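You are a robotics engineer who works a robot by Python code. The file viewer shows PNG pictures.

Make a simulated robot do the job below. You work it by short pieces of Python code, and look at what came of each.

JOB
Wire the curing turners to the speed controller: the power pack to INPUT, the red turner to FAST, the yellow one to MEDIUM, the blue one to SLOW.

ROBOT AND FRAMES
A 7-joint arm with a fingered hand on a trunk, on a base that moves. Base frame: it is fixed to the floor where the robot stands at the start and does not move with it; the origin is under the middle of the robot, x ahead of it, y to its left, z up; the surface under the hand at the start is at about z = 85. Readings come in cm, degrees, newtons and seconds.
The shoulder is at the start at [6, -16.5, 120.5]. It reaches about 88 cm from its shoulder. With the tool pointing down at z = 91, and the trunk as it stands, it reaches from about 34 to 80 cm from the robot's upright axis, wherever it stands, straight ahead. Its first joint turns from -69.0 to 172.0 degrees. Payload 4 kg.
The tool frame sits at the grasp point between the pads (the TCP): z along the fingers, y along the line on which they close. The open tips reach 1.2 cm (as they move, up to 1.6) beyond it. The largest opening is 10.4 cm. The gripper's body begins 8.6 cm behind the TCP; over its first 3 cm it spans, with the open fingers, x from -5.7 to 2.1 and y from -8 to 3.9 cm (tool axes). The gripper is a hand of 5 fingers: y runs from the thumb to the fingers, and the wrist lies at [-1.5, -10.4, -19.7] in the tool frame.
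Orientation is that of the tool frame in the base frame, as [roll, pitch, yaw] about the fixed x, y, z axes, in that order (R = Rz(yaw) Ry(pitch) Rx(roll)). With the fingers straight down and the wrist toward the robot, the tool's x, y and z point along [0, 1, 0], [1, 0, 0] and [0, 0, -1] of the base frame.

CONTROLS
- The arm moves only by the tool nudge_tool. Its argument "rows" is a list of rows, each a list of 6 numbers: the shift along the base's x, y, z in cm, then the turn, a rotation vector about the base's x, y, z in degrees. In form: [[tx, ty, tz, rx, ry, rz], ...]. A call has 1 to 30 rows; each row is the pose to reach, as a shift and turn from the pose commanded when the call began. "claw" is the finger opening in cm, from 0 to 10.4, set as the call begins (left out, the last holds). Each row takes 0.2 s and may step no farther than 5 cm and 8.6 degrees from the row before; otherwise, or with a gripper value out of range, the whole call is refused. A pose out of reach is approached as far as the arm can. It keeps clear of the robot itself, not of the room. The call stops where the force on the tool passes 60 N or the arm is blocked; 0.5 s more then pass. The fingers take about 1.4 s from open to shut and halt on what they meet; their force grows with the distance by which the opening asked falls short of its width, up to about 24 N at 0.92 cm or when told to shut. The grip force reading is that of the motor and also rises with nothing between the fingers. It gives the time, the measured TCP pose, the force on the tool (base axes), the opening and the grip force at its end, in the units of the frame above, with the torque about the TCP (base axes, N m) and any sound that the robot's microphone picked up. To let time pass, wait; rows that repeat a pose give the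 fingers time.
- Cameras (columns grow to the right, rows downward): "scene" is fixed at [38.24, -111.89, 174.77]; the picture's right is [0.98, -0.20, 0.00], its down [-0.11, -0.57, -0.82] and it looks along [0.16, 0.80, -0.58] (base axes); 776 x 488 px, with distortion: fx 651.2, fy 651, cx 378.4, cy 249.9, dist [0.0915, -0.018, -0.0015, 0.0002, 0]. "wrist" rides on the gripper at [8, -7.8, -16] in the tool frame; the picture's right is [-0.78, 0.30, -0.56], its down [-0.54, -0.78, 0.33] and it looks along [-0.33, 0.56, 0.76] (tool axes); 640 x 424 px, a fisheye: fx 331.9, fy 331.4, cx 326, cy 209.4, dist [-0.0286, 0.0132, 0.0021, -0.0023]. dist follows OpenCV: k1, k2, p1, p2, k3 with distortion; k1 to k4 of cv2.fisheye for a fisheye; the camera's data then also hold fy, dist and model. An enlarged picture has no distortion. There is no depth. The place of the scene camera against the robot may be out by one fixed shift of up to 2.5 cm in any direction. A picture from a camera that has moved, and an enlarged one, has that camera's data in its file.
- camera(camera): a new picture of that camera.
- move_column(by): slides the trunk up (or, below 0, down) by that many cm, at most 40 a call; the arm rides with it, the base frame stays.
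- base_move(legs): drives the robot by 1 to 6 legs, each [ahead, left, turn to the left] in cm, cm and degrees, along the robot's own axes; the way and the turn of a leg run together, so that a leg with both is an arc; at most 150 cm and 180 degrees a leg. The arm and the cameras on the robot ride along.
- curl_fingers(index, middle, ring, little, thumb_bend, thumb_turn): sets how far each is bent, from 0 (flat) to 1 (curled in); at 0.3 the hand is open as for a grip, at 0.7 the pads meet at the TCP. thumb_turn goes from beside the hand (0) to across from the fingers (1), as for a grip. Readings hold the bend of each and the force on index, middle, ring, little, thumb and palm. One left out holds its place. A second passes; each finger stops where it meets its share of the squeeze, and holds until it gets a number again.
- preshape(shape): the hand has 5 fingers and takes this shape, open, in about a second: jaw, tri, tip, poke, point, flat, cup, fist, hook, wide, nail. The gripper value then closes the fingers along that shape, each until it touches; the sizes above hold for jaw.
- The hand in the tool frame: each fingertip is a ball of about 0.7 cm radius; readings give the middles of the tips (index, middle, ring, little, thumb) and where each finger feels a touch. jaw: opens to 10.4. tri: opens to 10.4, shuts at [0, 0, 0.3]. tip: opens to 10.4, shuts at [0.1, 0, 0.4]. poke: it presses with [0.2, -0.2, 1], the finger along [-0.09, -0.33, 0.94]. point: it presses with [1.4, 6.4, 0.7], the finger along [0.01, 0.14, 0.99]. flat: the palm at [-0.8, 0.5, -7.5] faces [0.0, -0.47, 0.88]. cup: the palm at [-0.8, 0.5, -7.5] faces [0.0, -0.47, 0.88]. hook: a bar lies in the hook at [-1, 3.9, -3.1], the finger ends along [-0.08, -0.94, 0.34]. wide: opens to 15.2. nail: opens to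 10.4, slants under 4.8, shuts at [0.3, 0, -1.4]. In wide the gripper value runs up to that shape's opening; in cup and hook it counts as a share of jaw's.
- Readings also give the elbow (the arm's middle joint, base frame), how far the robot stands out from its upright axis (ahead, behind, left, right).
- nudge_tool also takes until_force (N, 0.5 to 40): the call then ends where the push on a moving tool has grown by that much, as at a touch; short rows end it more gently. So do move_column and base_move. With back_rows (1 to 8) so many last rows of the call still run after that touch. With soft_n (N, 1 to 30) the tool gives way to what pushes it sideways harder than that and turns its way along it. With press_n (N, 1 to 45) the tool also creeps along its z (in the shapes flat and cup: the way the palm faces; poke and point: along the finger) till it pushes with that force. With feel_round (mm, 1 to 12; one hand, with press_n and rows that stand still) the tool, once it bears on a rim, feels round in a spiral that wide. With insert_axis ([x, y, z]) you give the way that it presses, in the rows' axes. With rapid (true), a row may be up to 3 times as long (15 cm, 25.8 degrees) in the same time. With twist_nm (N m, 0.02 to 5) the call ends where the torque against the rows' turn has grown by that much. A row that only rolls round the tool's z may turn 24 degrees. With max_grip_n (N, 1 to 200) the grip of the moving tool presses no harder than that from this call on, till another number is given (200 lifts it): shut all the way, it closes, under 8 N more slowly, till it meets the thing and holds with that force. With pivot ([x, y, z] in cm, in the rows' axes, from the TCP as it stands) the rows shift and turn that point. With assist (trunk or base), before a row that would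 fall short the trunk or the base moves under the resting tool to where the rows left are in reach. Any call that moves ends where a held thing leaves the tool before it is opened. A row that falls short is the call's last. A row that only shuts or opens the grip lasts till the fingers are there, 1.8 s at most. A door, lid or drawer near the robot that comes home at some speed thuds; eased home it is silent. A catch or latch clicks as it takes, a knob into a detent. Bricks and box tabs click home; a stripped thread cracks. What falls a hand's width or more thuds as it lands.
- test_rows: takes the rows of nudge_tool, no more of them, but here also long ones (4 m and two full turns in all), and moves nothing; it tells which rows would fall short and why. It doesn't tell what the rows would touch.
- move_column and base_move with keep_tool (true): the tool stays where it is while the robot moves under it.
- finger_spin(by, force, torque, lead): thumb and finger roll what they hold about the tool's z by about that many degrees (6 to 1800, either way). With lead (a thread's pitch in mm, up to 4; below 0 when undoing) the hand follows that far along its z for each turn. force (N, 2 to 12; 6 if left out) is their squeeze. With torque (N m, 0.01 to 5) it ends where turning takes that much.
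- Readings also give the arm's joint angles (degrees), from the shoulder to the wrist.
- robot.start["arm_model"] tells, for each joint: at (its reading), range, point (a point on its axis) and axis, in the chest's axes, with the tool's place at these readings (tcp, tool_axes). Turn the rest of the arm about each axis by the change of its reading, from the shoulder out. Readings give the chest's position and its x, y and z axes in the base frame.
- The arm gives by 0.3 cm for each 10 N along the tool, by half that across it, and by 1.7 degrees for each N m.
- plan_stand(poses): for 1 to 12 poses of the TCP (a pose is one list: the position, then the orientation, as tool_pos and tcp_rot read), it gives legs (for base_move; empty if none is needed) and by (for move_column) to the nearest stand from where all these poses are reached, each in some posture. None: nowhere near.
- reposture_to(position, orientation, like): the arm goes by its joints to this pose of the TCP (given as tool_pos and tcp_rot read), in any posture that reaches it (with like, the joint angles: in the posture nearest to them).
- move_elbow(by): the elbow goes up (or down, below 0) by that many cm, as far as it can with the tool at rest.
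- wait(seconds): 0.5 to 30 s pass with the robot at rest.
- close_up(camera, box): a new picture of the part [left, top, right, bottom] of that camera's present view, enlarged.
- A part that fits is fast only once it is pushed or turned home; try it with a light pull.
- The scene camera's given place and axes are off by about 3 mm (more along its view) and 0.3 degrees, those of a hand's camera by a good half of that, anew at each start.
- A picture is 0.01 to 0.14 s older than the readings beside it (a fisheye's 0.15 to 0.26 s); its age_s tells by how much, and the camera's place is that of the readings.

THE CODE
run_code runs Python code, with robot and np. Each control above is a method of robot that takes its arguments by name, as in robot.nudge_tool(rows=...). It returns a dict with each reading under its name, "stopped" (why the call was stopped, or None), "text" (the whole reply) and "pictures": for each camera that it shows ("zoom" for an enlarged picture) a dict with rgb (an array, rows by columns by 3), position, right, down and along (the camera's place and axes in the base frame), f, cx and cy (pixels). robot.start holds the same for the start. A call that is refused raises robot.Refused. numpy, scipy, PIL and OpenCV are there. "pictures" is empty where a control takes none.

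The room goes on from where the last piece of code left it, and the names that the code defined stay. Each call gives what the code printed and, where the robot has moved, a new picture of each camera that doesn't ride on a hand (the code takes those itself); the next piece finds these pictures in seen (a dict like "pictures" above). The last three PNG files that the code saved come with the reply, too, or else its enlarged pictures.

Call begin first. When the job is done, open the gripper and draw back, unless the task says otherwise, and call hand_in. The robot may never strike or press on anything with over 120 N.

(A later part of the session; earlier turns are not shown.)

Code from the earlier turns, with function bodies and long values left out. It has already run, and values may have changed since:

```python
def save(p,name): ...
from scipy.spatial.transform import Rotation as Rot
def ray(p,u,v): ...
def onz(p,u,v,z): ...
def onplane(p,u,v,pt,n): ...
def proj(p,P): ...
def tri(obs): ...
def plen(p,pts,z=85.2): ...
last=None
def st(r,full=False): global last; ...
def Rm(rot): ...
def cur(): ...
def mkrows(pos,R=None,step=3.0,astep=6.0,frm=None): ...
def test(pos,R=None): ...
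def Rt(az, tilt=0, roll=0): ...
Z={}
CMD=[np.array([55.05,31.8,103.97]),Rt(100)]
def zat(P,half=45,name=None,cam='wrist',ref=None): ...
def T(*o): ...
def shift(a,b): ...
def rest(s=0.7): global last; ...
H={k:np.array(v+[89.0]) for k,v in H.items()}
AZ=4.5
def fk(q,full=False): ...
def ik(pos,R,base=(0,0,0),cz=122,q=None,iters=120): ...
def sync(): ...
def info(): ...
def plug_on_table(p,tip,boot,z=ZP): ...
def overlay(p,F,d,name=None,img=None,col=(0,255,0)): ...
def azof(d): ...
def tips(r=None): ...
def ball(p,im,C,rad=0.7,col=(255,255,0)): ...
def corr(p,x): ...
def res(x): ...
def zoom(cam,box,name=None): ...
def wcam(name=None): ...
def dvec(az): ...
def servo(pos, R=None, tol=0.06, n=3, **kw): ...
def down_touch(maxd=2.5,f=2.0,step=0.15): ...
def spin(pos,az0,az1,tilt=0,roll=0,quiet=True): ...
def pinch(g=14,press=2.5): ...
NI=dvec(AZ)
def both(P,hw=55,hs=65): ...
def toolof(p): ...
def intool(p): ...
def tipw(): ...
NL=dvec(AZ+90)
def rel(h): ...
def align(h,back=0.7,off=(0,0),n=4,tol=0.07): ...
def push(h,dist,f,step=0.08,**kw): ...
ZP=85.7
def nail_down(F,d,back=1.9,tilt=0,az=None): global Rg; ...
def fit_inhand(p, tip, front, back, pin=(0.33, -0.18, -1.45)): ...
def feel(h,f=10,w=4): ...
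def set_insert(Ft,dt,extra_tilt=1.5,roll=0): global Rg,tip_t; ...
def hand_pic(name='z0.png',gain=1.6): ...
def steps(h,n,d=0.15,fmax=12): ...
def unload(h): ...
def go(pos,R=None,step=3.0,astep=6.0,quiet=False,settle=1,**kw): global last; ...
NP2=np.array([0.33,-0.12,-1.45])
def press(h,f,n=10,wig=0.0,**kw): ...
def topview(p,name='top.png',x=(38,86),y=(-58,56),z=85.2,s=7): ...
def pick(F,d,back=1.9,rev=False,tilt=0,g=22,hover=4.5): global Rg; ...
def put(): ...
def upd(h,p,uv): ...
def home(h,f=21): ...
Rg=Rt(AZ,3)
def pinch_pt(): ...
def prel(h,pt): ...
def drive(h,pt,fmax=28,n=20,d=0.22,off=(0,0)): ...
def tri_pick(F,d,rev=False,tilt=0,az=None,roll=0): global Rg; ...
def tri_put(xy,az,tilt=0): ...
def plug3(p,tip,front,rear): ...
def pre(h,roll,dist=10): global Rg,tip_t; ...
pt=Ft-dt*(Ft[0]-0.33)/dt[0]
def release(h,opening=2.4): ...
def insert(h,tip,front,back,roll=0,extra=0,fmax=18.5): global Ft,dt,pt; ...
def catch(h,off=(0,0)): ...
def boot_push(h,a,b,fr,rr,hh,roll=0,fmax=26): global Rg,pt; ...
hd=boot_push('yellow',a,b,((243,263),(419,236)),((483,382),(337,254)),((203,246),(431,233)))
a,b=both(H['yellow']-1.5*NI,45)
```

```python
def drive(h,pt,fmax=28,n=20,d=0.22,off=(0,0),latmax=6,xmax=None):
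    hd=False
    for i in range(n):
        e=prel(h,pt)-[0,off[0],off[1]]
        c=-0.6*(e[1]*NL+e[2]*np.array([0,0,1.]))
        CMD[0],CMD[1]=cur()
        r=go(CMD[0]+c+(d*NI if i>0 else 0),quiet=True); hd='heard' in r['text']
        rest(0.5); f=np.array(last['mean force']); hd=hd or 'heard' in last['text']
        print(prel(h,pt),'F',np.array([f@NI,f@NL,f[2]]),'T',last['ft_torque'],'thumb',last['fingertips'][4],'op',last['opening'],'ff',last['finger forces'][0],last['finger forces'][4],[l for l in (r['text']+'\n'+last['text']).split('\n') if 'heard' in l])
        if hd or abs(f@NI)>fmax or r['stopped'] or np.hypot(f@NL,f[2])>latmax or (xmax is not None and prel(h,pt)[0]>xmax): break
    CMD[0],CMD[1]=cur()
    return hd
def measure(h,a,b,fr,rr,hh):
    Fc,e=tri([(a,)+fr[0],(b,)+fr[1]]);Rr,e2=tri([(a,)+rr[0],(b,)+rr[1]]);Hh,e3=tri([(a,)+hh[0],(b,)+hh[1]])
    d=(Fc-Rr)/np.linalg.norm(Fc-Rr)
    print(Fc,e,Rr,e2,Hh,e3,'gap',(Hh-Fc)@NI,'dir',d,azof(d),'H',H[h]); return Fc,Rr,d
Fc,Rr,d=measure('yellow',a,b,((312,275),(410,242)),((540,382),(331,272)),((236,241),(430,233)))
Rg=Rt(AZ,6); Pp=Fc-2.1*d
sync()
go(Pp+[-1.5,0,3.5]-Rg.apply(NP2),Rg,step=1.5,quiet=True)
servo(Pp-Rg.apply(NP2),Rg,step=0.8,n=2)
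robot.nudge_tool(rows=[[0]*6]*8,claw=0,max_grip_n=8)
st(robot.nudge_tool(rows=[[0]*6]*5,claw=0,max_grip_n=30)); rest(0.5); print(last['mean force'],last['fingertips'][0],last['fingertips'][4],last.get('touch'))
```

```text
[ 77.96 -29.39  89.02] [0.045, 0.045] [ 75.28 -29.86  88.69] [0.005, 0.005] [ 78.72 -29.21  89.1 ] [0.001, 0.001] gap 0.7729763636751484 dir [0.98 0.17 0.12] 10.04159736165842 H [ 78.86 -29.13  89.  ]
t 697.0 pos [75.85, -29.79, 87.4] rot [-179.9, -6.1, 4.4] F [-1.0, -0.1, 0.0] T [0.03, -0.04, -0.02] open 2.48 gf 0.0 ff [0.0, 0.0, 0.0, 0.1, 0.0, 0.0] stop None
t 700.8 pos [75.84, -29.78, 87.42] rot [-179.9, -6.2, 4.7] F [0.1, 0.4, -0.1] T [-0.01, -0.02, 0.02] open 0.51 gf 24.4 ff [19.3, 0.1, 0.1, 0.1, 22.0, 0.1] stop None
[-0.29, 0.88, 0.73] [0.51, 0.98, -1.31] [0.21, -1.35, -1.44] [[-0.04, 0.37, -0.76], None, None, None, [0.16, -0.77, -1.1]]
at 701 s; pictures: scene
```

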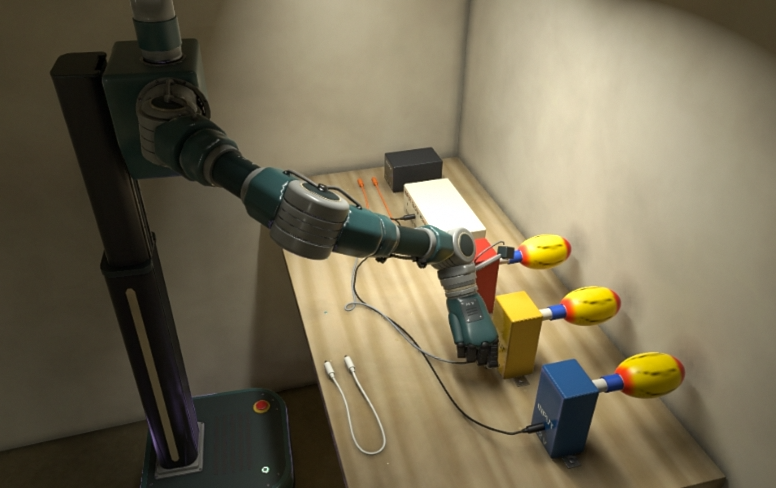

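```python
H['yellow']=np.array([78.84,-29.15,89.02])
for i in range(3): rest(0.5); print(last.get('touch'))
pt=np.array([0.33,-0.2,-1.0]); e=prel('yellow',pt); print(e)
go(CMD[0]-0.8*(e[1]*NL+e[2]*np.array([0,0,1.]))+0.1*NI,step=0.15,quiet=True); rest(0.5)
hd=drive('yellow',pt,fmax=12,n=8); print(last.get('touch'))
```

```text
[[0.0, 0.44, -0.8], None, None, None, [0.21, -0.78, -1.16]]
[[0.05, 0.41, -0.78], None, None, None, [0.17, -0.8, -1.13]]
[[0.05, 0.49, -0.79], None, None, None, [0.28, -0.79, -1.13]]
[-2.82 -0.19 -0.57]
[-2.77 -0.07 -0.07] F [-2.5   0.97 -1.78] T [-0.02, 0.01, 0.05] thumb [0.21, -1.15, -1.5] op 0.49 ff 20.9 24.2 []
[-2.56 -0.04 -0.19] F [-5.43  0.5  -0.95] T [0.01, -0.05, 0.0] thumb [0.21, -1.15, -1.5] op 0.5 ff 22.0 22.2 []
[-2.47  0.18  0.05] F [-6.8   0.37 -0.98] T [-0.01, -0.07, 0.04] thumb [0.21, -1.15, -1.5] op 0.5 ff 21.9 21.4 []
[-2.34 -0.08  0.2 ] F [-7.78  1.12 -0.56] T [-0.03, -0.06, 0.02] thumb [0.21, -1.15, -1.5] op 0.51 ff 21.4 21.5 []
[-2.19 -0.13 -0.07] F [-10.13   1.06  -0.32] T [0.02, -0.12, 0.05] thumb [0.16, -1.21, -1.47] op 0.52 ff 22.0 22.4 []
[-2.16 -0.15 -0.06] F [-13.44   1.89   0.11] T [0.01, -0.17, 0.06] thumb [0.16, -1.21, -1.47] op 0.52 ff 21.5 22.3 []
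[[0.22, 0.39, -0.99], None, None, None, [0.21, -0.78, -1.21]]
at 711 s; pictures: scene
```

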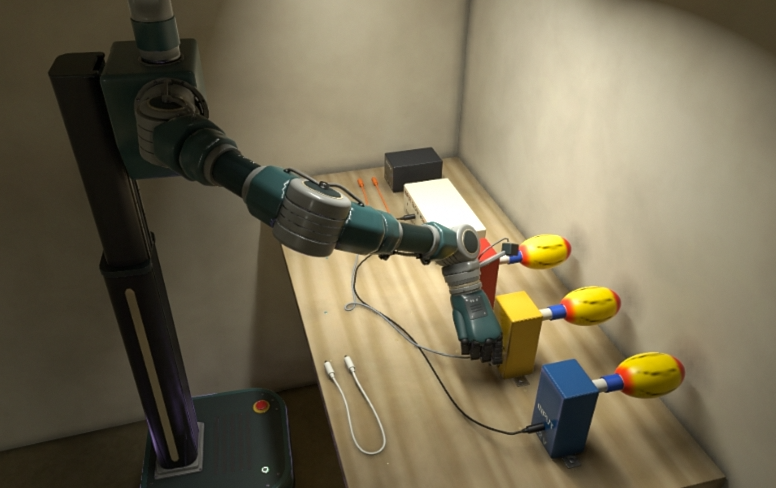

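```python
pt=np.array([0.33,-0.2,-1.05])
hd=drive('yellow',pt,fmax=22,n=7,xmax=-1.35); print(last.get('touch'))
if hd: drive('yellow',pt,fmax=15,n=3)
release('yellow'); a,b=both(H['yellow']-1.5*NI,45)
```

```text
[-2.18 -0.12  0.14] F [-12.48   0.12  -0.39] T [0.0, -0.18, 0.07] thumb [0.16, -1.21, -1.47] op 0.52 ff 22.4 22.0 []
SOUND ['snap']
[-1.79 -0.01  0.04] F [-10.89   1.11   0.66] T [-0.03, -0.14, 0.03] thumb [0.19, -1.19, -1.52] op 0.53 ff 22.5 21.9 ['heard: snap']
[[0.19, 0.44, -0.99], None, None, None, [0.26, -0.82, -1.32]]
[-1.79 -0.01  0.04] F [-10.98   1.24   0.09] T [-0.02, -0.13, 0.06] thumb [0.19, -1.19, -1.52] op 0.53 ff 22.5 21.9 []
[-1.75  0.05 -0.12] F [-14.67   2.15   1.53] T [-0.03, -0.19, 0.05] thumb [0.19, -1.19, -1.52] op 0.54 ff 23.0 22.4 []
[-1.41  0.07 -0.07] F [-14.93   2.19   0.02] T [-0.06, -0.24, -0.05] thumb [-0.07, -1.22, -1.47] op 0.53 ff 22.0 23.2 []
unloaded [1.03 0.42 0.5 ] [-0.15  0.82 -1.65]
t 726.0 pos [69.17, -30.06, 93.12] rot [-180.0, -6.0, 4.6] F [0.0, -0.4, -0.2] T [0.02, -0.01, -0.01] open 2.34 gf 0.0 ff [0.0, 0.0, 0.0, 0.0, 0.0, 0.1] stop None
at 727 s; pictures: scene, z0.png, z1.png
```

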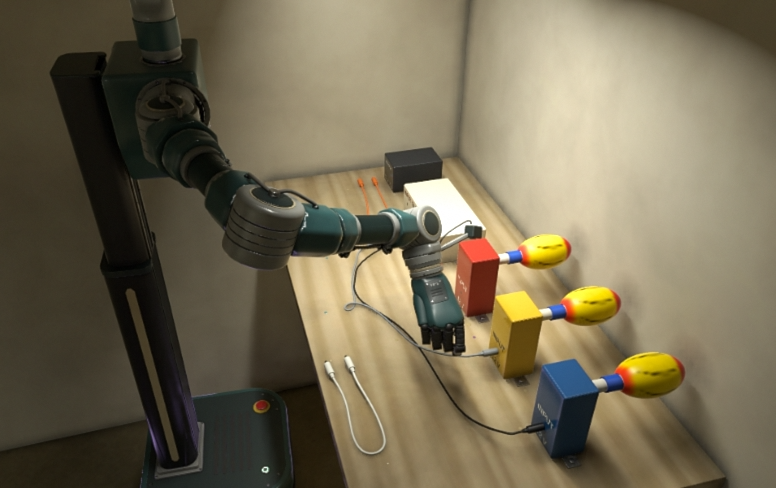

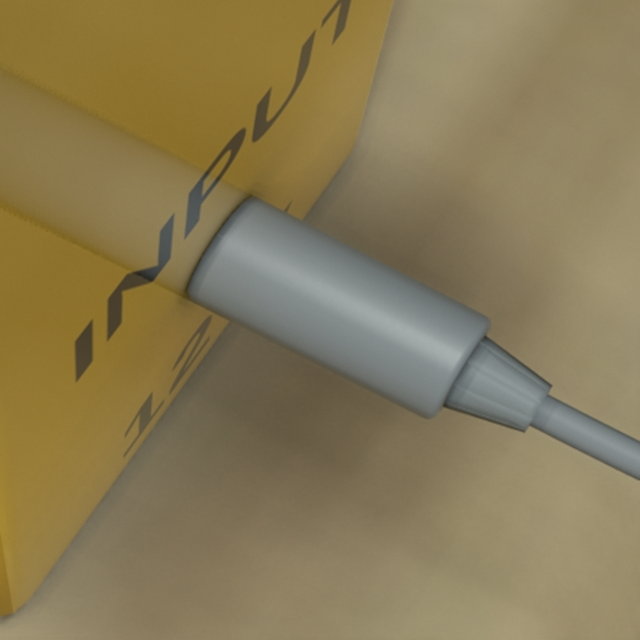

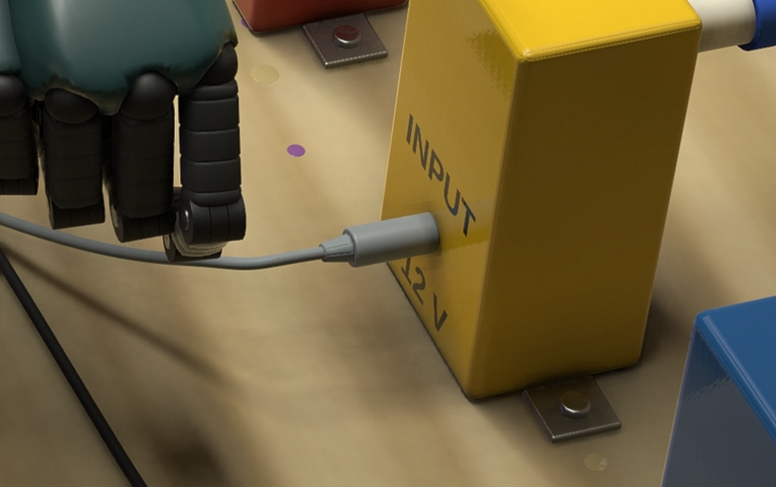

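```python
for b_ in [(18.8,13.9,0),(12,13.9,0),(12,5,0),(14,8,-15),(16,14,-20)]:
    out=[]
    for pos,R in [([51.5,-24,86],Rt(100)),([47.5,-24.5,84.4],Rt(100)),([75.3,-11.4,87.6],Rt(AZ,4)),([74,7.5,87.6],Rt(AZ,4,15))]:
        q,e,m,el=ik(pos,R,b_,122); out.append((round(e,1),round(m),q.round().astype(int).tolist()))
    print(b_,*out,sep='\n   ')
```

```text
(18.8, 13.9, 0)
   (0.0, 19, [51, 107, -95, 125, -139, 16, -138])
   (0.0, 18, [64, 111, -111, 126, -143, 13, -141])
   (0.0, 23, [88, 40, -114, 91, -119, 92, -36])
   (0.0, 27, [88, 24, -110, 89, -104, 88, -24])
(12, 13.9, 0)
   (0.0, 27, [16, 99, -55, 117, -131, 18, -138])
   (0.0, 25, [46, 101, -89, 119, -139, 16, -136])
   (0.0, 27, [86, 32, -111, 73, -117, 88, -46])
   (0.0, 29, [86, 18, -107, 71, -104, 86, -36])
(12, 5, 0)
   (0.0, 16, [42, 90, -78, 128, -147, 35, -124])
   (0.0, 5, [57, 94, -99, 131, -159, 32, -116])
   (0.0, 24, [87, 21, -113, 70, -112, 91, -40])
   (0.0, 27, [85, 5, -107, 61, -101, 88, -34])
(14, 8, -15)
   (0.0, 22, [62, 76, -92, 122, -136, 38, -140])
   (0.0, 18, [47, 81, -81, 126, -141, 35, -139])
   (0.0, 25, [86, 6, -112, 63, -114, 90, -45])
   (0.0, 13, [83, -10, -105, 55, -105, 89, -40])
(16, 14, -20)
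   (0.0, 17, [78, 76, -107, 116, -122, 30, -155])
   (0.0, 16, [69, 82, -102, 119, -126, 28, -156])
   (0.0, 28, [86, 8, -112, 67, -116, 87, -48])
   (0.0, 18, [85, -5, -106, 64, -105, 87, -40])
at 727 s; pictures: none, as the robot has not moved
```

```python
sync()
go([62,-26,100],Rt(30),quiet=True)
st(robot.base_move(legs=[[-6,-3,0]],keep_tool=True)); sync(); info()
st(robot.preshape(shape='tri'))
test([52,-25,96],Rt(98))
go([54,-25,98],Rt(98),claw=2.6); info()
go([51.5,-26,92],Rt(98)); rest(); info()
w=wcam('w0.png'); Z['k']=zat([49.8,-24,85.7],70,'z0.png',ref=w)
```

```text
t 730.7 pos [61.75, -25.87, 100.23] rot [179.9, 0.0, 29.8] F [-0.4, 0.0, -0.9] T [0.0, 0.01, 0.02] open 2.34 gf 0.0 ff [0.1, 0.0, 0.0, 0.0, 0.0, 0.0] stop None
{'joint angles': [95.4, 71.6, -108.5, 115.6, -130.3, 88.3, -71.0], 'elbow': [31.33, -37.54, 127.37], 'robot x, y, heading': [12.6, 11.07, -0.1], 'chest position': [13.1, 10.55, 126.78]}
t 732.1 pos [61.68, -25.87, 100.13] rot [179.9, 0.0, 29.9] F [0.1, 1.0, 0.3] T [0.02, 0.03, 0.01] open 9.5 gf 0.0 ff [0.1, 0.0, 0.0, 0.0, 0.0, 0.1] stop None
every row is in reach
fingertips at the last pose, as now bent (base frame): [[57.7, -23.4, 95.7], [58.1, -25.1, 95.6], [51.7, -27.6, 101.5], [51.8, -28.7, 102.2], [46.3, -25.8, 95.8]]
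t 736.6 pos [54.01, -24.91, 97.81] rot [179.7, 0.1, 97.9] F [1.0, 0.1, -0.2] T [-0.04, -0.02, -0.01] open 2.66 gf 0.0 ff [0.0, 0.0, 0.0, 0.0, 0.0, 0.0] stop None
{'joint angles': [90.3, 99.3, -107.6, 124.7, -117.4, 41.4, -152.0], 'elbow': [15.34, -39.6, 126.11], 'robot x, y, heading': [12.59, 11.06, -0.1], 'chest position': [12.94, 10.27, 126.51]}
t 738.4 pos [51.5, -26.03, 92.0] rot [179.8, 0.0, 97.9] F [0.2, 0.7, -0.2] T [0.01, 0.03, -0.01] open 2.67 gf 0.1 ff [0.0, 0.0, 0.0, 0.0, 0.0, 0.0] stop None
{'joint angles': [84.6, 99.9, -114.6, 122.7, -128.5, 30.8, -146.2], 'elbow': [14.86, -39.46, 125.68], 'robot x, y, heading': [12.59, 11.06, -0.1], 'chest position': [12.92, 10.26, 126.51]}
at 739 s; pictures: scene, w0.png, z0.png
```

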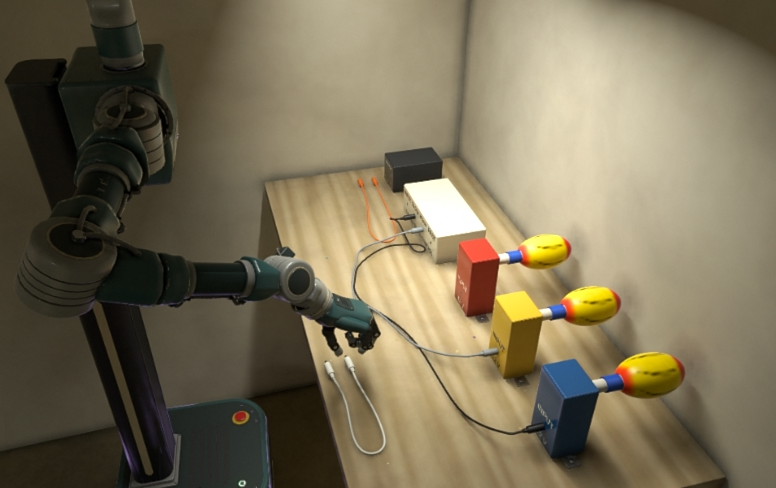

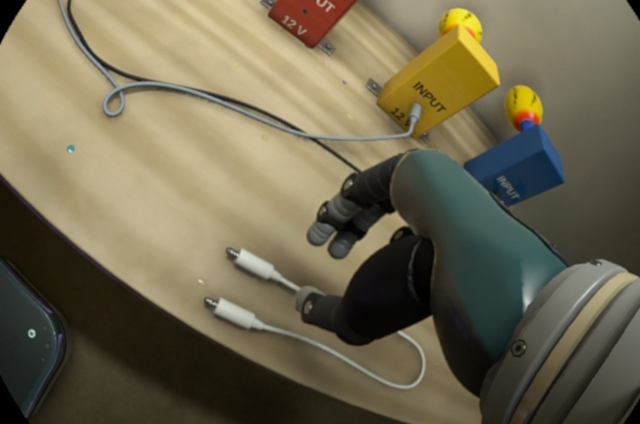

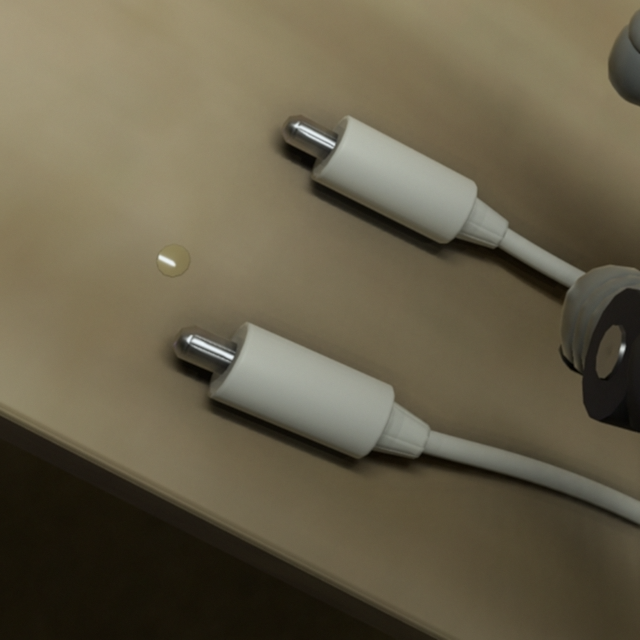

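```python
F,d=plug_on_table(Z['k'],(284,127),(503,237),ZP)
FB,dB=plug_on_table(Z['k'],(176,341),(425,441),ZP)
ok=tri_pick(F,d)
if ok:
    tri_put([58,-23],62)
    go(CMD[0]+[0,0,3],quiet=True); st(robot.preshape(shape='nail')); go(CMD[0]+[-0.5,-1,-2],claw=2.3,quiet=True); rest()
    w=wcam('w0.png'); Z['k']=zat([58,-23,85.7],55,'z1.png',ref=w)
```

```text
front [ 51.44 -22.3   85.7 ] az 100.3 len 4.67
front [ 47.51 -22.98  85.7 ] az 101.3 len 4.65
t 742.9 pos [51.72, -23.71, 87.78] rot [180.0, -0.2, 100.1] F [0.1, -0.2, 0.0] T [0.0, -0.01, -0.02] open 2.67 gf 0.0 ff [0.0, 0.0, 0.1, 0.0, 0.0, 0.0] stop None
t 746.6 pos [51.63, -23.87, 86.26] rot [180.0, -0.2, 100.1] F [0.5, -0.6, 1.8] T [-0.01, 0.08, 0.0] open 2.48 gf 0.1 ff [0.0, 0.0, 0.1, 0.0, 1.8, 0.0] stop stopped in row 16: the force on the tool changed by as much as was asked; the commanded pose now lies on the row's line, as far along as the tool got
stopped in row 16: the force on the tool changed by as much as was asked; the commanded pose now lies on the row's line, as far along as the tool got
t 748.3 pos [51.61, -23.88, 86.24] rot [-179.9, -0.3, 100.1] F [-0.4, -0.1, 1.4] T [0.02, 0.06, 0.02] open 2.53 gf 0.1 ff [0.0, 0.0, 0.0, 0.1, 1.9, 0.1] stop None
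t 750.3 pos [51.63, -23.9, 86.24] rot [179.9, -0.2, 100.1] F [-0.2, -0.3, 3.6] T [0.0, 0.03, 0.02] open 0.63 gf 10.0 ff [5.2, 5.8, 0.0, 0.1, 12.6, 0.0] stop None
[[0.92, 1.0, 0.38], [-0.78, 1.06, 0.4], [-2.54, -0.75, -6.28], [-3.57, -0.73, -6.93], [-0.06, -1.25, 0.25]] [[0.9, 0.5, 0.43], [-0.74, 0.57, 0.35], None, None, [-0.03, -0.76, 0.48]]
t 752.5 pos [51.55, -23.78, 88.09] rot [180.0, -0.2, 100.1] F [-0.5, 0.2, 0.2] T [-0.03, -0.04, -0.01] open 0.66 gf 9.5 ff [5.0, 5.5, 0.0, 0.1, 10.5, 0.1] stop None
t 757.9 pos [57.81, -22.95, 86.26] rot [-179.8, 0.0, 61.9] F [-0.3, -0.1, -0.4] T [-0.01, 0.01, -0.05] open 0.62 gf 10.1 ff [4.9, 5.4, 0.0, 0.0, 10.2, 0.0] stop stopped in row 8: the force on the tool changed by as much as was asked; the commanded pose now lies on the row's line, as far along as the tool got
stopped in row 8: the force on the tool changed by as much as was asked; the commanded pose now lies on the row's line, as far along as the tool got
t 763.5 pos [57.92, -22.91, 92.4] rot [-179.8, 0.0, 61.9] F [-1.0, 0.4, -0.1] T [0.01, 0.0, 0.02] open 9.49 gf 0.0 ff [0.0, 0.0, 0.1, 0.0, 0.1, 0.0] stop None
at 766 s; pictures: scene, z0.png, w0.png, z1.png
```

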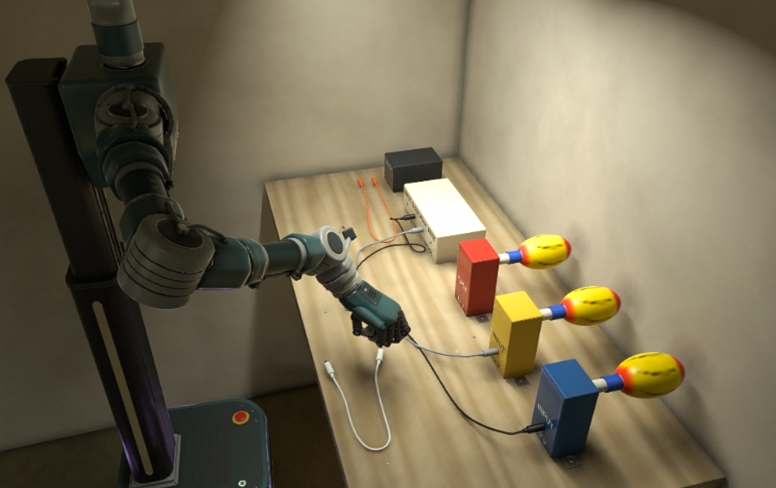

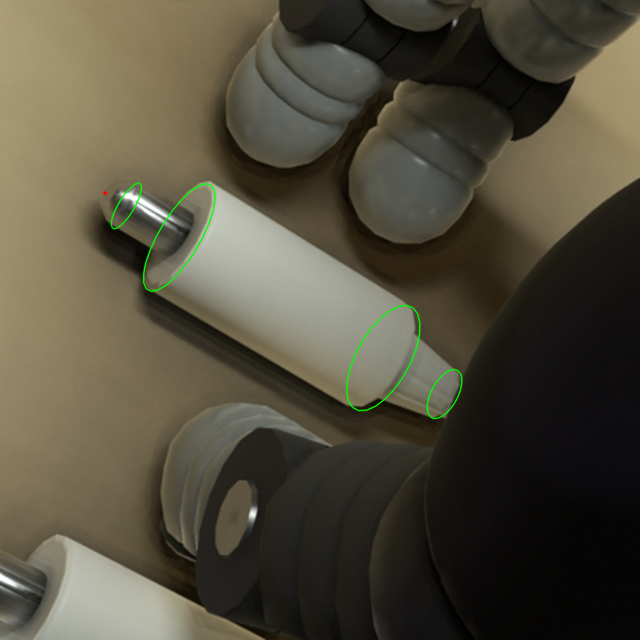

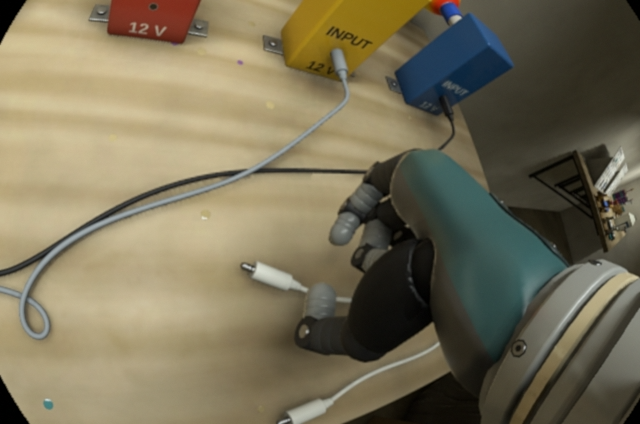

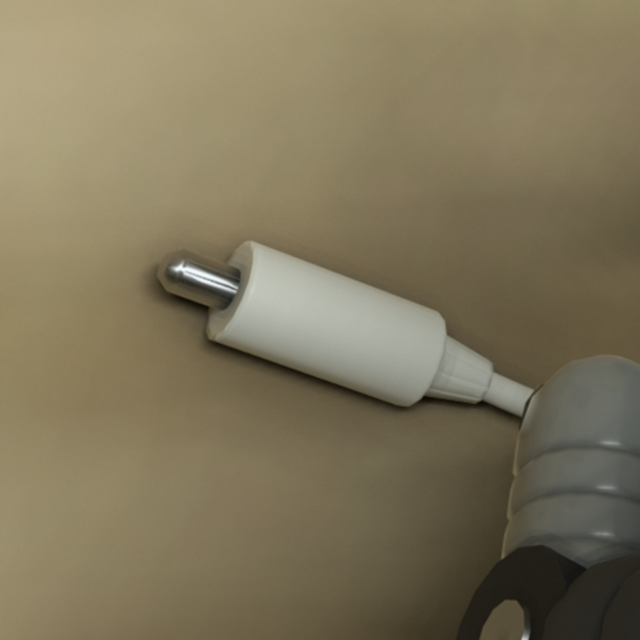

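```python
F,d=plug_on_table(Z['k'],(159,271),(486,382),ZP)
ok=pick(F,d,2.05,g=30)
if ok:
    go(CMD[0]+[0,0,2],quiet=True)
    go([61,-17,91],Rt(35),step=1.2,astep=4,quiet=True)
    pre('red',0)
```

```text
front [ 58.07 -21.54  85.7 ] az 71.7 len 4.69
t 769.6 pos [57.33, -23.82, 85.57] rot [179.6, 0.1, 72.0] F [-0.1, -0.5, 0.1] T [0.01, 0.01, -0.01] open 2.3 gf 0.0 ff [0.0, 0.0, 0.1, 0.0, 0.0, 0.1] stop None
t 772.7 pos [57.34, -23.8, 84.43] rot [179.6, 0.1, 72.0] F [-0.2, -0.4, 1.3] T [0.0, 0.0, 0.01] open 2.31 gf 0.1 ff [0.8, 0.0, 0.1, 0.0, 0.0, 0.0] stop stopped in row 13: the force on the tool changed by as much as was asked; the commanded pose now lies on the row's line, as far along as the tool got
stopped in row 13: the force on the tool changed by as much as was asked; the commanded pose now lies on the row's line, as far along as the tool got
front in tool [ 2.37  0.01 -1.26]
t 774.5 pos [57.39, -23.79, 84.39] rot [179.4, 0.1, 72.0] F [-1.3, -1.2, 4.1] T [0.04, -0.06, 0.0] open 2.27 gf 0.0 ff [4.4, 0.1, 0.0, 0.1, 0.0, 0.0] stop None
t 776.4 pos [57.21, -23.65, 84.17] rot [179.5, 0.1, 72.0] F [0.7, 0.8, 3.2] T [0.0, -0.04, -0.03] open 0.86 gf 9.9 ff [11.4, 0.0, 0.1, 0.0, 8.4, 0.0] stop None
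[[0.4, 1.03, -1.41], [-0.89, -0.43, -5.61], [-2.51, -0.62, -6.45], [-3.55, -0.74, -6.76], [0.19, -1.33, -1.65]] [[0.43, 0.75, -1.17], None, None, None, [0.32, -0.74, -1.51]]
t 782.1 pos [57.29, -23.63, 87.61] rot [179.5, 0.1, 72.1] F [0.4, 0.0, 0.3] T [0.03, 0.0, 0.02] open 0.7 gf 23.8 ff [21.4, 0.0, 0.1, 0.0, 20.5, 0.0] stop None
[0.38, 0.94, -1.38] [0.21, -1.25, -1.59] [[0.33, 0.52, -1.25], None, None, None, [0.33, -0.74, -1.46]]
t 787.4 pos [64.33, -12.33, 88.89] rot [-179.9, -1.7, 4.3] F [-0.5, 0.0, -1.0] T [0.0, -0.04, 0.0] open 0.7 gf 24.1 ff [22.1, 0.0, 0.0, 0.1, 20.5, 0.0] stop None
{'joint angles': [73.4, 42.0, -98.5, 98.2, -127.7, 102.7, -33.3], 'elbow': [44.1, -27.07, 118.76], 'robot x, y, heading': [12.59, 11.06, -0.1], 'chest position': [13.1, 10.55, 126.64]}
at 790 s; pictures: scene, z0.png, w0.png, z1.png
```

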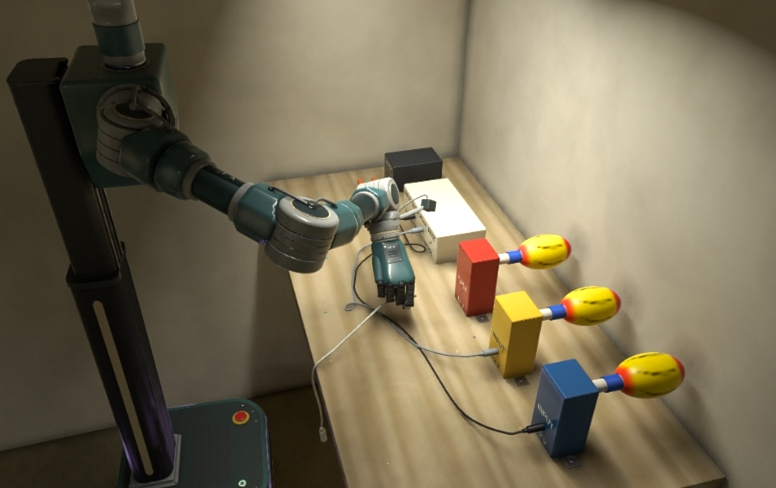

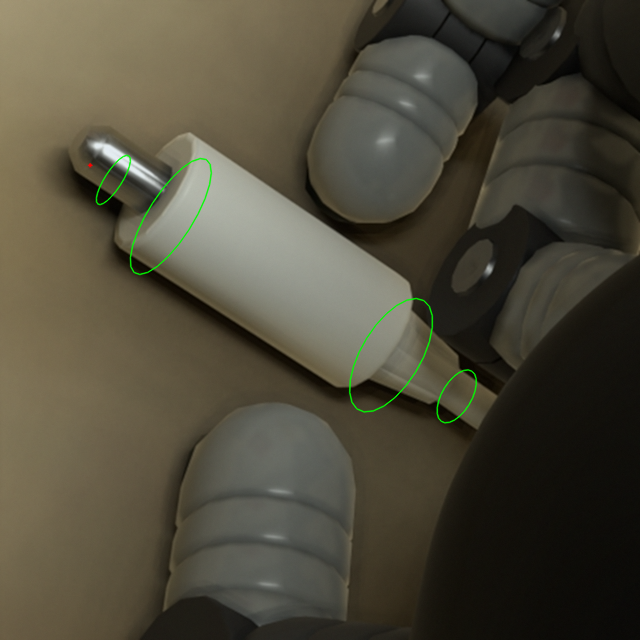

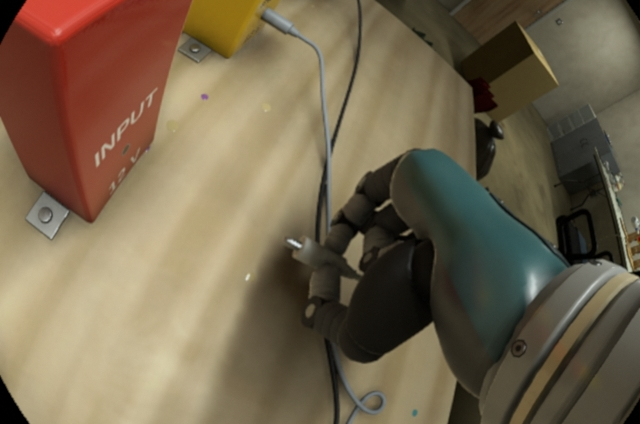

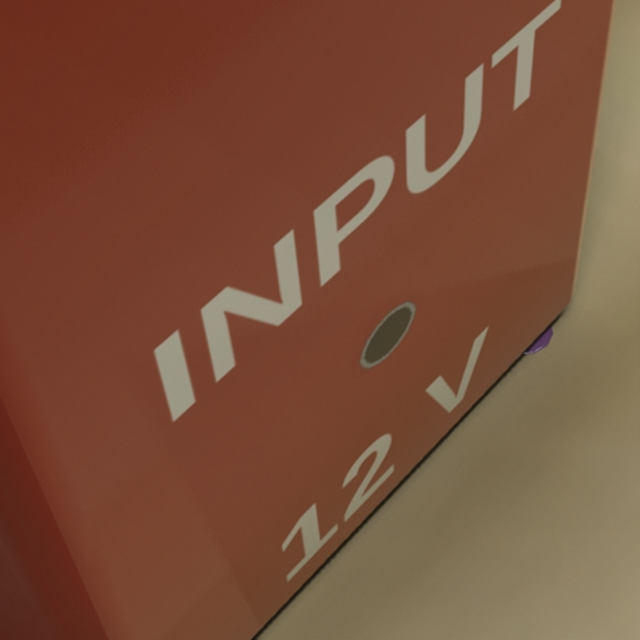

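```python
upd('red',Z['sock'],(388,335))
b_=last['robot x, y, heading']
for cz in [127,140]:
    for R,nm in [(Rt(20),'20'),(Rt(45,0,25),'45r25'),(Rt(60,0,20),'60r20')]:
        for pos in [[55,-18,133],[68,6,133]]:
            q,e,m,el=ik(pos,R,b_,cz); print(cz,nm,pos,q.round(),round(e,2),round(m),el.round())
print(last['trunk travel left (down, up)'])
```

```text
red [ 77.35 -11.27  89.  ] shift axial,lateral -0.11 -0.25
127 20 [55, -18, 133] [ 155.   54. -123.  111.  -85.  115.  -72.] 0.02 0 [ 28. -32. 146.]
127 20 [68, 6, 133] [ 140.    8. -122.   74.  -70.  106.  -64.] 0.0 9 [ 41.  -8. 152.]
127 45r25 [55, -18, 133] [ 146.   62. -113.   98.  -73.  112. -103.] 0.0 3 [ 29. -34. 141.]
127 45r25 [68, 6, 133] [ 133.   21. -112.   70.  -63.  100.  -92.] 0.0 15 [ 42. -15. 149.]
127 60r20 [55, -18, 133] [ 144.   64. -108.  101.  -77.  109. -116.] 0.0 6 [ 28. -35. 140.]
127 60r20 [68, 6, 133] [ 132.   23. -108.   74.  -69.   96. -104.] 0.0 19 [ 42. -16. 148.]
140 20 [55, -18, 133] [ 139.   62. -121.  125.  -96.  110.  -59.] 0.0 5 [ 30. -34. 152.]
140 20 [68, 6, 133] [ 128.   13. -121.   88.  -79.   99.  -49.] 0.0 16 [ 45. -11. 160.]
140 45r25 [55, -18, 133] [ 126.   73. -105.  113.  -84.  103.  -97.] 0.0 12 [ 28. -37. 147.]
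140 45r25 [68, 6, 133] [ 119.   28. -107.   86.  -76.   91.  -81.] 0.0 24 [ 45. -19. 155.]
140 60r20 [55, -18, 133] [ 123.   75. -100.  116.  -89.  100. -111.] 0.0 15 [ 27. -37. 146.]
140 60r20 [68, 6, 133] [ 119.   29. -105.   90.  -82.   89.  -92.] 0.0 26 [ 45. -20. 155.]
[-76.3, 14.7]
at 790 s; pictures: none, as the robot has not moved
```

```python
sync()
R=Rt(40,0,20)
go([62,-14,102],R,step=1.0,astep=3); info()
st(robot.move_column(by=12,until_force=6)); sync(); info()
test([58,-17,126],R)
go([58,-17,124],R,step=0.8); rest(1); info()
a=zoom('scene',[240,180,480,480],'z0.png')
```

```text
t 797.9 pos [62.17, -13.82, 102.1] rot [-159.7, -0.4, 40.1] F [-0.6, 0.6, -0.9] T [0.01, 0.03, 0.01] open 0.65 gf 24.0 ff [23.3, 0.0, 0.1, 0.0, 21.3, 0.0] stop None
{'joint angles': [88.3, 62.5, -91.4, 111.2, -108.6, 89.8, -81.1], 'elbow': [36.37, -34.81, 125.92], 'robot x, y, heading': [12.59, 11.06, -0.1], 'chest position': [13.08, 10.46, 126.44]}
t 806.1 pos [62.21, -13.92, 114.12] rot [-159.7, -0.4, 40.1] F [-0.1, 0.1, -0.5] T [0.03, -0.01, -0.02] open 0.65 gf 23.9 ff [23.5, 0.0, 0.0, 0.0, 21.5, 0.0] stop None
{'joint angles': [87.4, 62.6, -90.8, 111.3, -109.0, 89.8, -81.0], 'elbow': [36.09, -34.91, 137.73], 'robot x, y, heading': [12.59, 11.06, -0.1], 'chest position': [13.13, 10.46, 138.69]}
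every row is in reach
fingertips at the last pose, as now bent (base frame): [[59.1, -17.8, 127.0], [58.4, -19.0, 131.6], [57.2, -20.0, 132.3], [56.4, -20.9, 132.8], [57.8, -16.3, 127.8]]
t 810.2 pos [58.01, -16.99, 123.9] rot [-160.4, 0.3, 40.1] F [-0.3, -0.2, -0.7] T [0.0, -0.01, 0.03] open 0.65 gf 24.4 ff [23.0, 0.0, 0.0, 0.0, 21.1, 0.1] stop None
{'joint angles': [96.4, 70.0, -83.5, 117.3, -99.9, 102.3, -85.7], 'elbow': [31.95, -36.83, 140.62], 'robot x, y, heading': [12.59, 11.06, -0.1], 'chest position': [13.09, 10.44, 138.69]}
at 811 s; pictures: scene, z0.png
```

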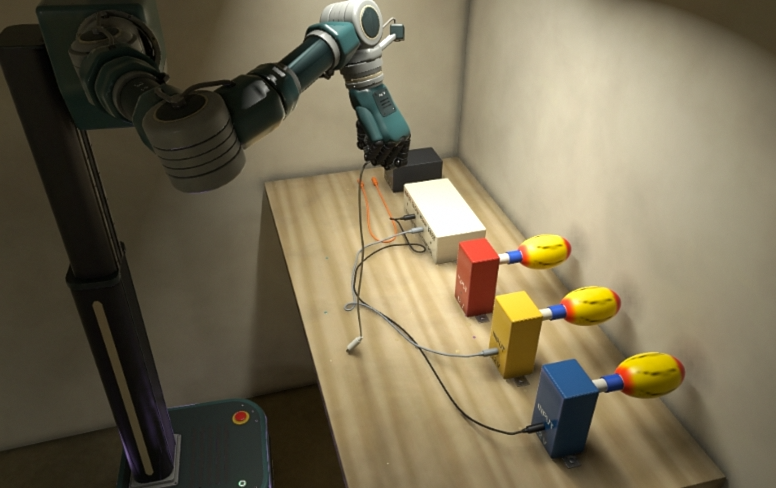

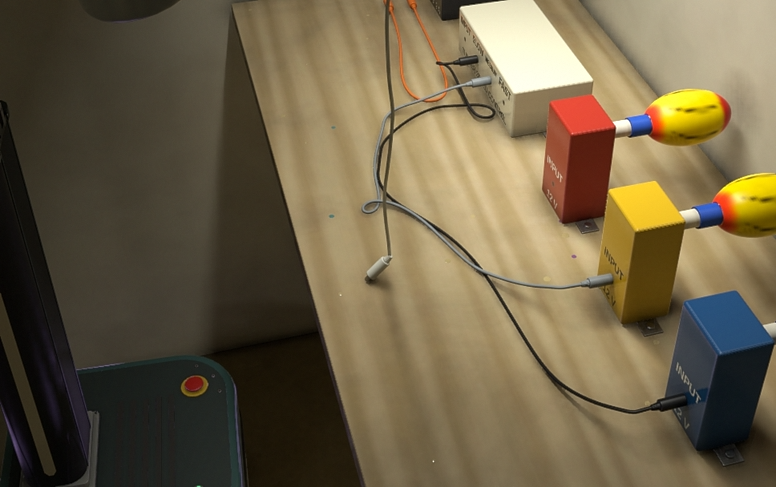

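```python
go([57,-17,131],R,step=0.7,quiet=True); rest(1)
test([68,6,131],R)
go([68,6,131],R,step=0.9); rest(3); info()
a=zoom('scene',[300,120,520,340],'z0.png')
```

```text
every row is in reach
fingertips at the last pose, as now bent (base frame): [[69.1, 5.4, 132.0], [68.5, 4.2, 136.6], [67.3, 3.1, 137.4], [66.4, 2.3, 137.9], [67.8, 6.9, 132.8]]
t 823.0 pos [68.05, 5.88, 131.02] rot [-160.4, 0.3, 40.1] F [0.5, -0.1, -0.8] T [0.0, 0.0, 0.02] open 0.64 gf 24.2 ff [23.2, 0.0, 0.1, 0.0, 21.2, 0.0] stop None
{'joint angles': [109.8, 27.3, -93.2, 89.6, -88.9, 102.6, -70.2], 'elbow': [48.06, -19.43, 149.22], 'robot x, y, heading': [12.59, 11.06, -0.1], 'chest position': [13.35, 10.61, 138.84]}
at 826 s; pictures: scene, z0.png
```

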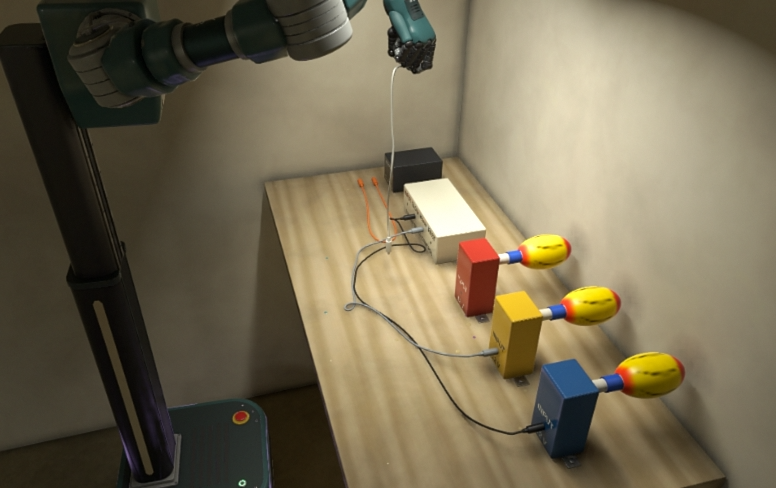

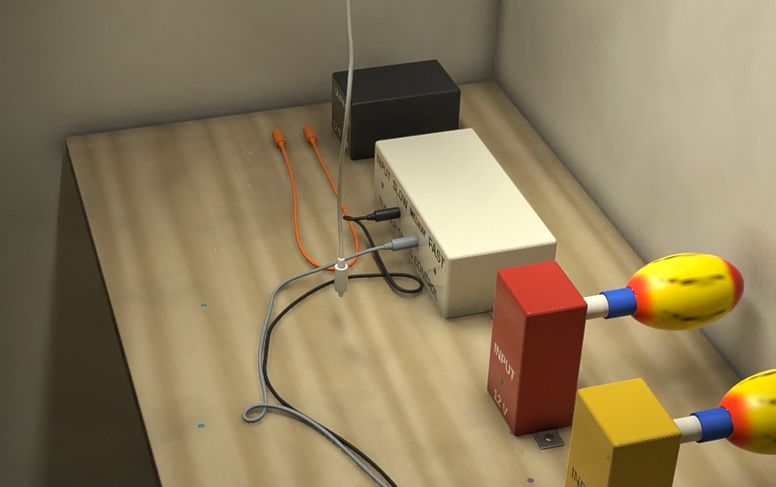

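```python
go([69.5,6.2,128],step=0.7,quiet=True); rest(1)
a=zoom('scene',[330,190,470,330],'z0.png'); print(onplane(a,*[388,300],[0,4,0],[0,1,0]))
for p in [[69,5.3,126],[67.5,2.7,122.5],[63.5,-4,115.5]]:
    go(p,step=0.6,quiet=True)
rest(1); info()
a=zoom('scene',[330,190,470,330],'z1.png')
```

```text
[67.93  4.   83.29]
{'joint angles': [98.4, 46.8, -102.3, 109.5, -102.7, 89.2, -67.2], 'elbow': [43.17, -29.08, 141.7], 'robot x, y, heading': [12.59, 11.06, -0.1], 'chest position': [13.17, 10.56, 138.69]}
at 838 s; pictures: scene, z0.png, z1.png
```

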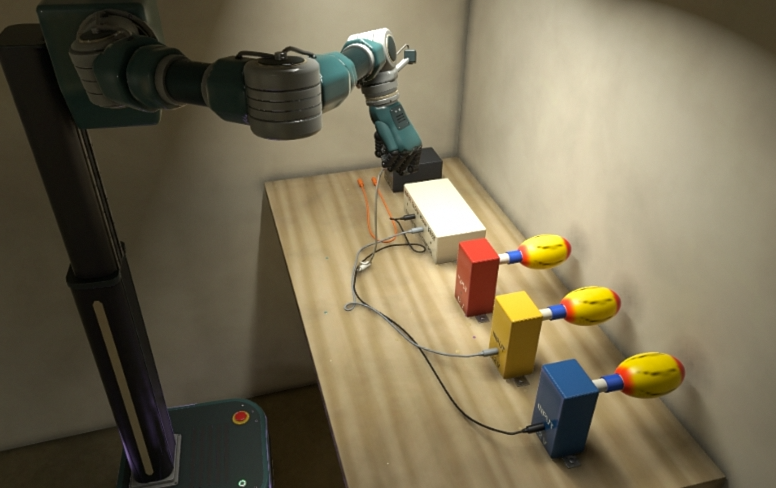

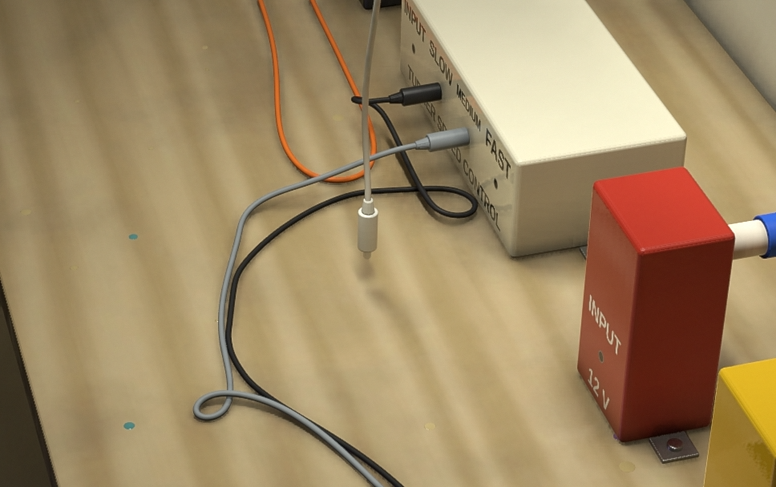

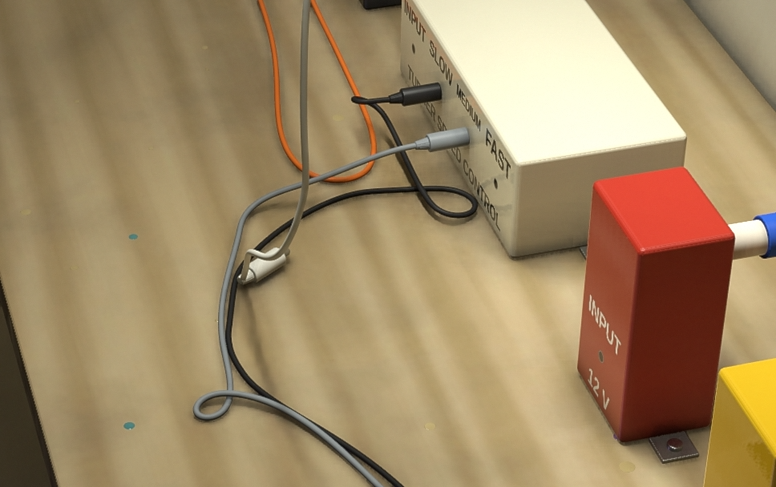

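```python
go([62,5,124],step=0.6,quiet=True)
go([63,6,129.5],step=0.5,quiet=True); rest(1)
go([73,5,128.5],step=0.5,quiet=True); rest(3)
go([73,5,126.3],step=0.2,quiet=True); rest(1)
a=zoom('scene',[330,190,470,330],'z0.png')
go([71.5,2.5,124.8],step=0.25,quiet=True); rest(0.5)
a=zoom('scene',[330,190,470,330],'z1.png')
go([69.5,-0.5,121.5],step=0.3,quiet=True); rest(0.5)
a=zoom('scene',[330,190,470,330],'z2.png')
```

```text
at 869 s; pictures: scene, z0.png, z1.png, z2.png
```

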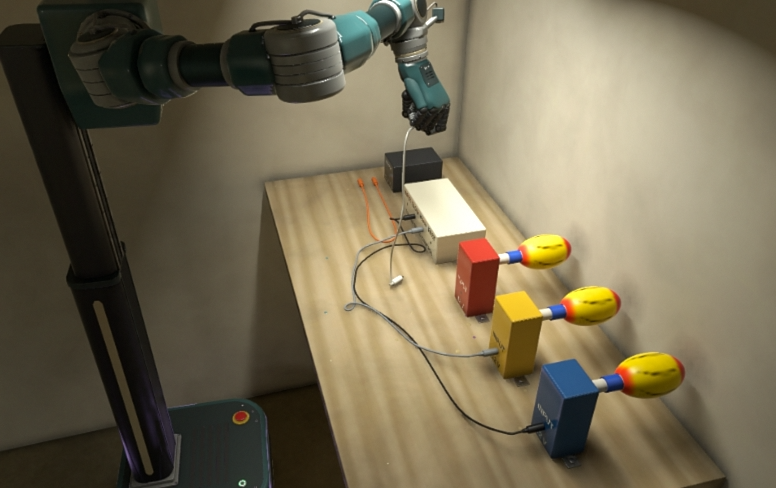

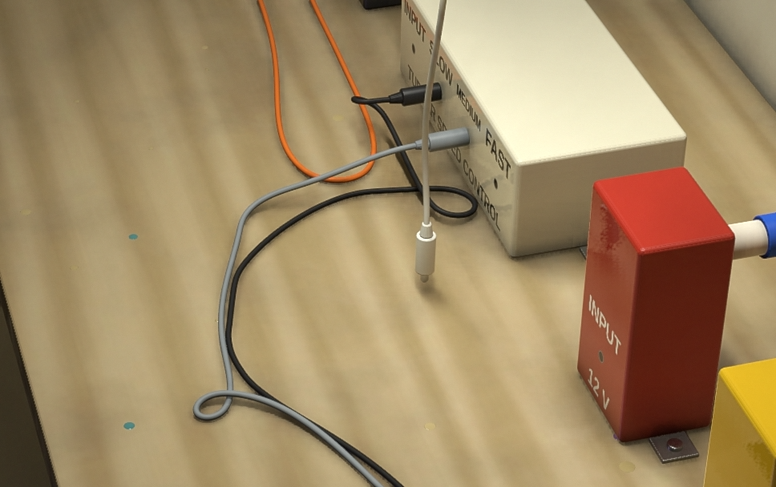

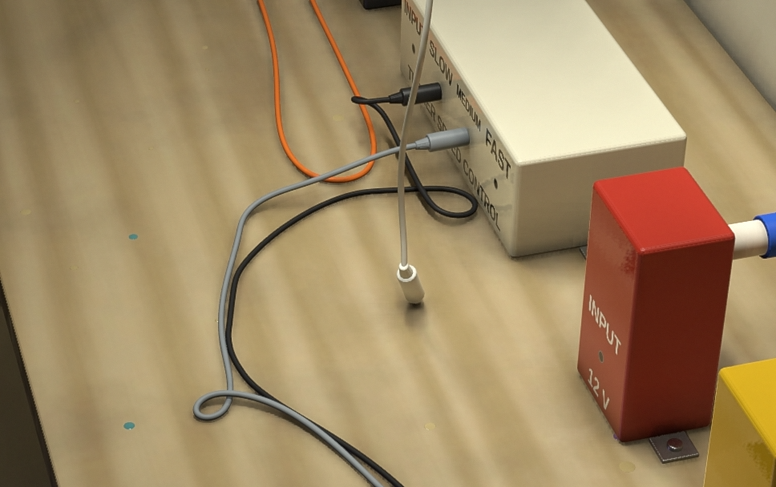

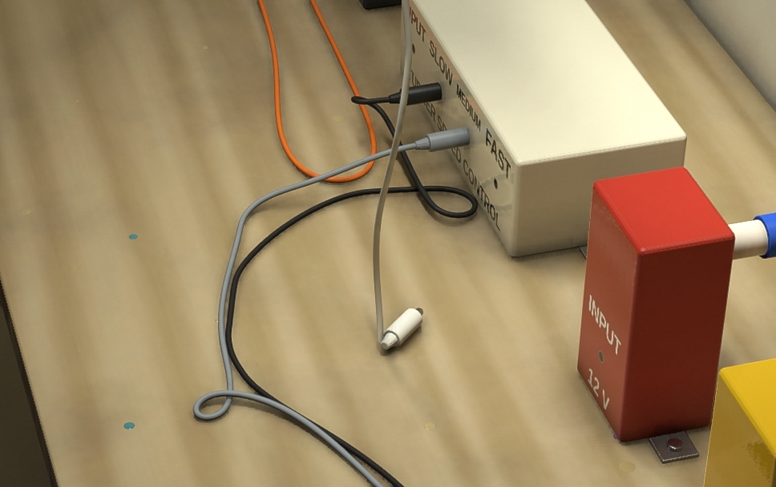

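```python
go([63,-6,117],step=0.6,quiet=True)
go([57,-12,110],step=0.6,quiet=True); info()
st(robot.move_column(by=-12,keep_tool=True)); sync(); info()
go([55,-17,101],Rt(30,0,10),step=0.7,astep=2,quiet=True)
go([57,-16,94],Rt(15,1,0),step=0.7,astep=2,quiet=True)
pre('red',0)
```

```text
{'joint angles': [96.2, 63.6, -109.8, 121.9, -111.9, 82.6, -68.8], 'elbow': [35.62, -35.41, 139.81], 'robot x, y, heading': [12.59, 11.06, -0.1], 'chest position': [13.13, 10.43, 138.64]}
t 880.6 pos [56.91, -11.87, 110.07] rot [-160.3, 0.3, 40.2] F [0.0, -0.3, -0.5] T [0.0, -0.03, -0.03] open 0.62 gf 23.8 ff [24.0, 0.0, 0.0, 0.0, 22.1, 0.0] stop None
{'joint angles': [108.8, 64.7, -102.0, 122.3, -97.4, 95.2, -74.3], 'elbow': [34.31, -35.56, 131.63], 'robot x, y, heading': [12.59, 11.06, -0.1], 'chest position': [13.08, 10.38, 126.87]}
t 890.4 pos [64.4, -12.8, 88.81] rot [-179.8, -2.0, 4.5] F [0.3, 0.8, -0.7] T [0.01, 0.02, 0.03] open 0.62 gf 23.7 ff [23.3, 0.1, 0.1, 0.0, 21.5, 0.0] stop None
{'joint angles': [80.5, 40.9, -109.7, 98.0, -122.9, 96.3, -29.6], 'elbow': [45.22, -26.65, 122.14], 'robot x, y, heading': [12.59, 11.06, -0.1], 'chest position': [13.19, 10.5, 127.3]}
at 891 s; pictures: scene, w0.png, z1.png
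```

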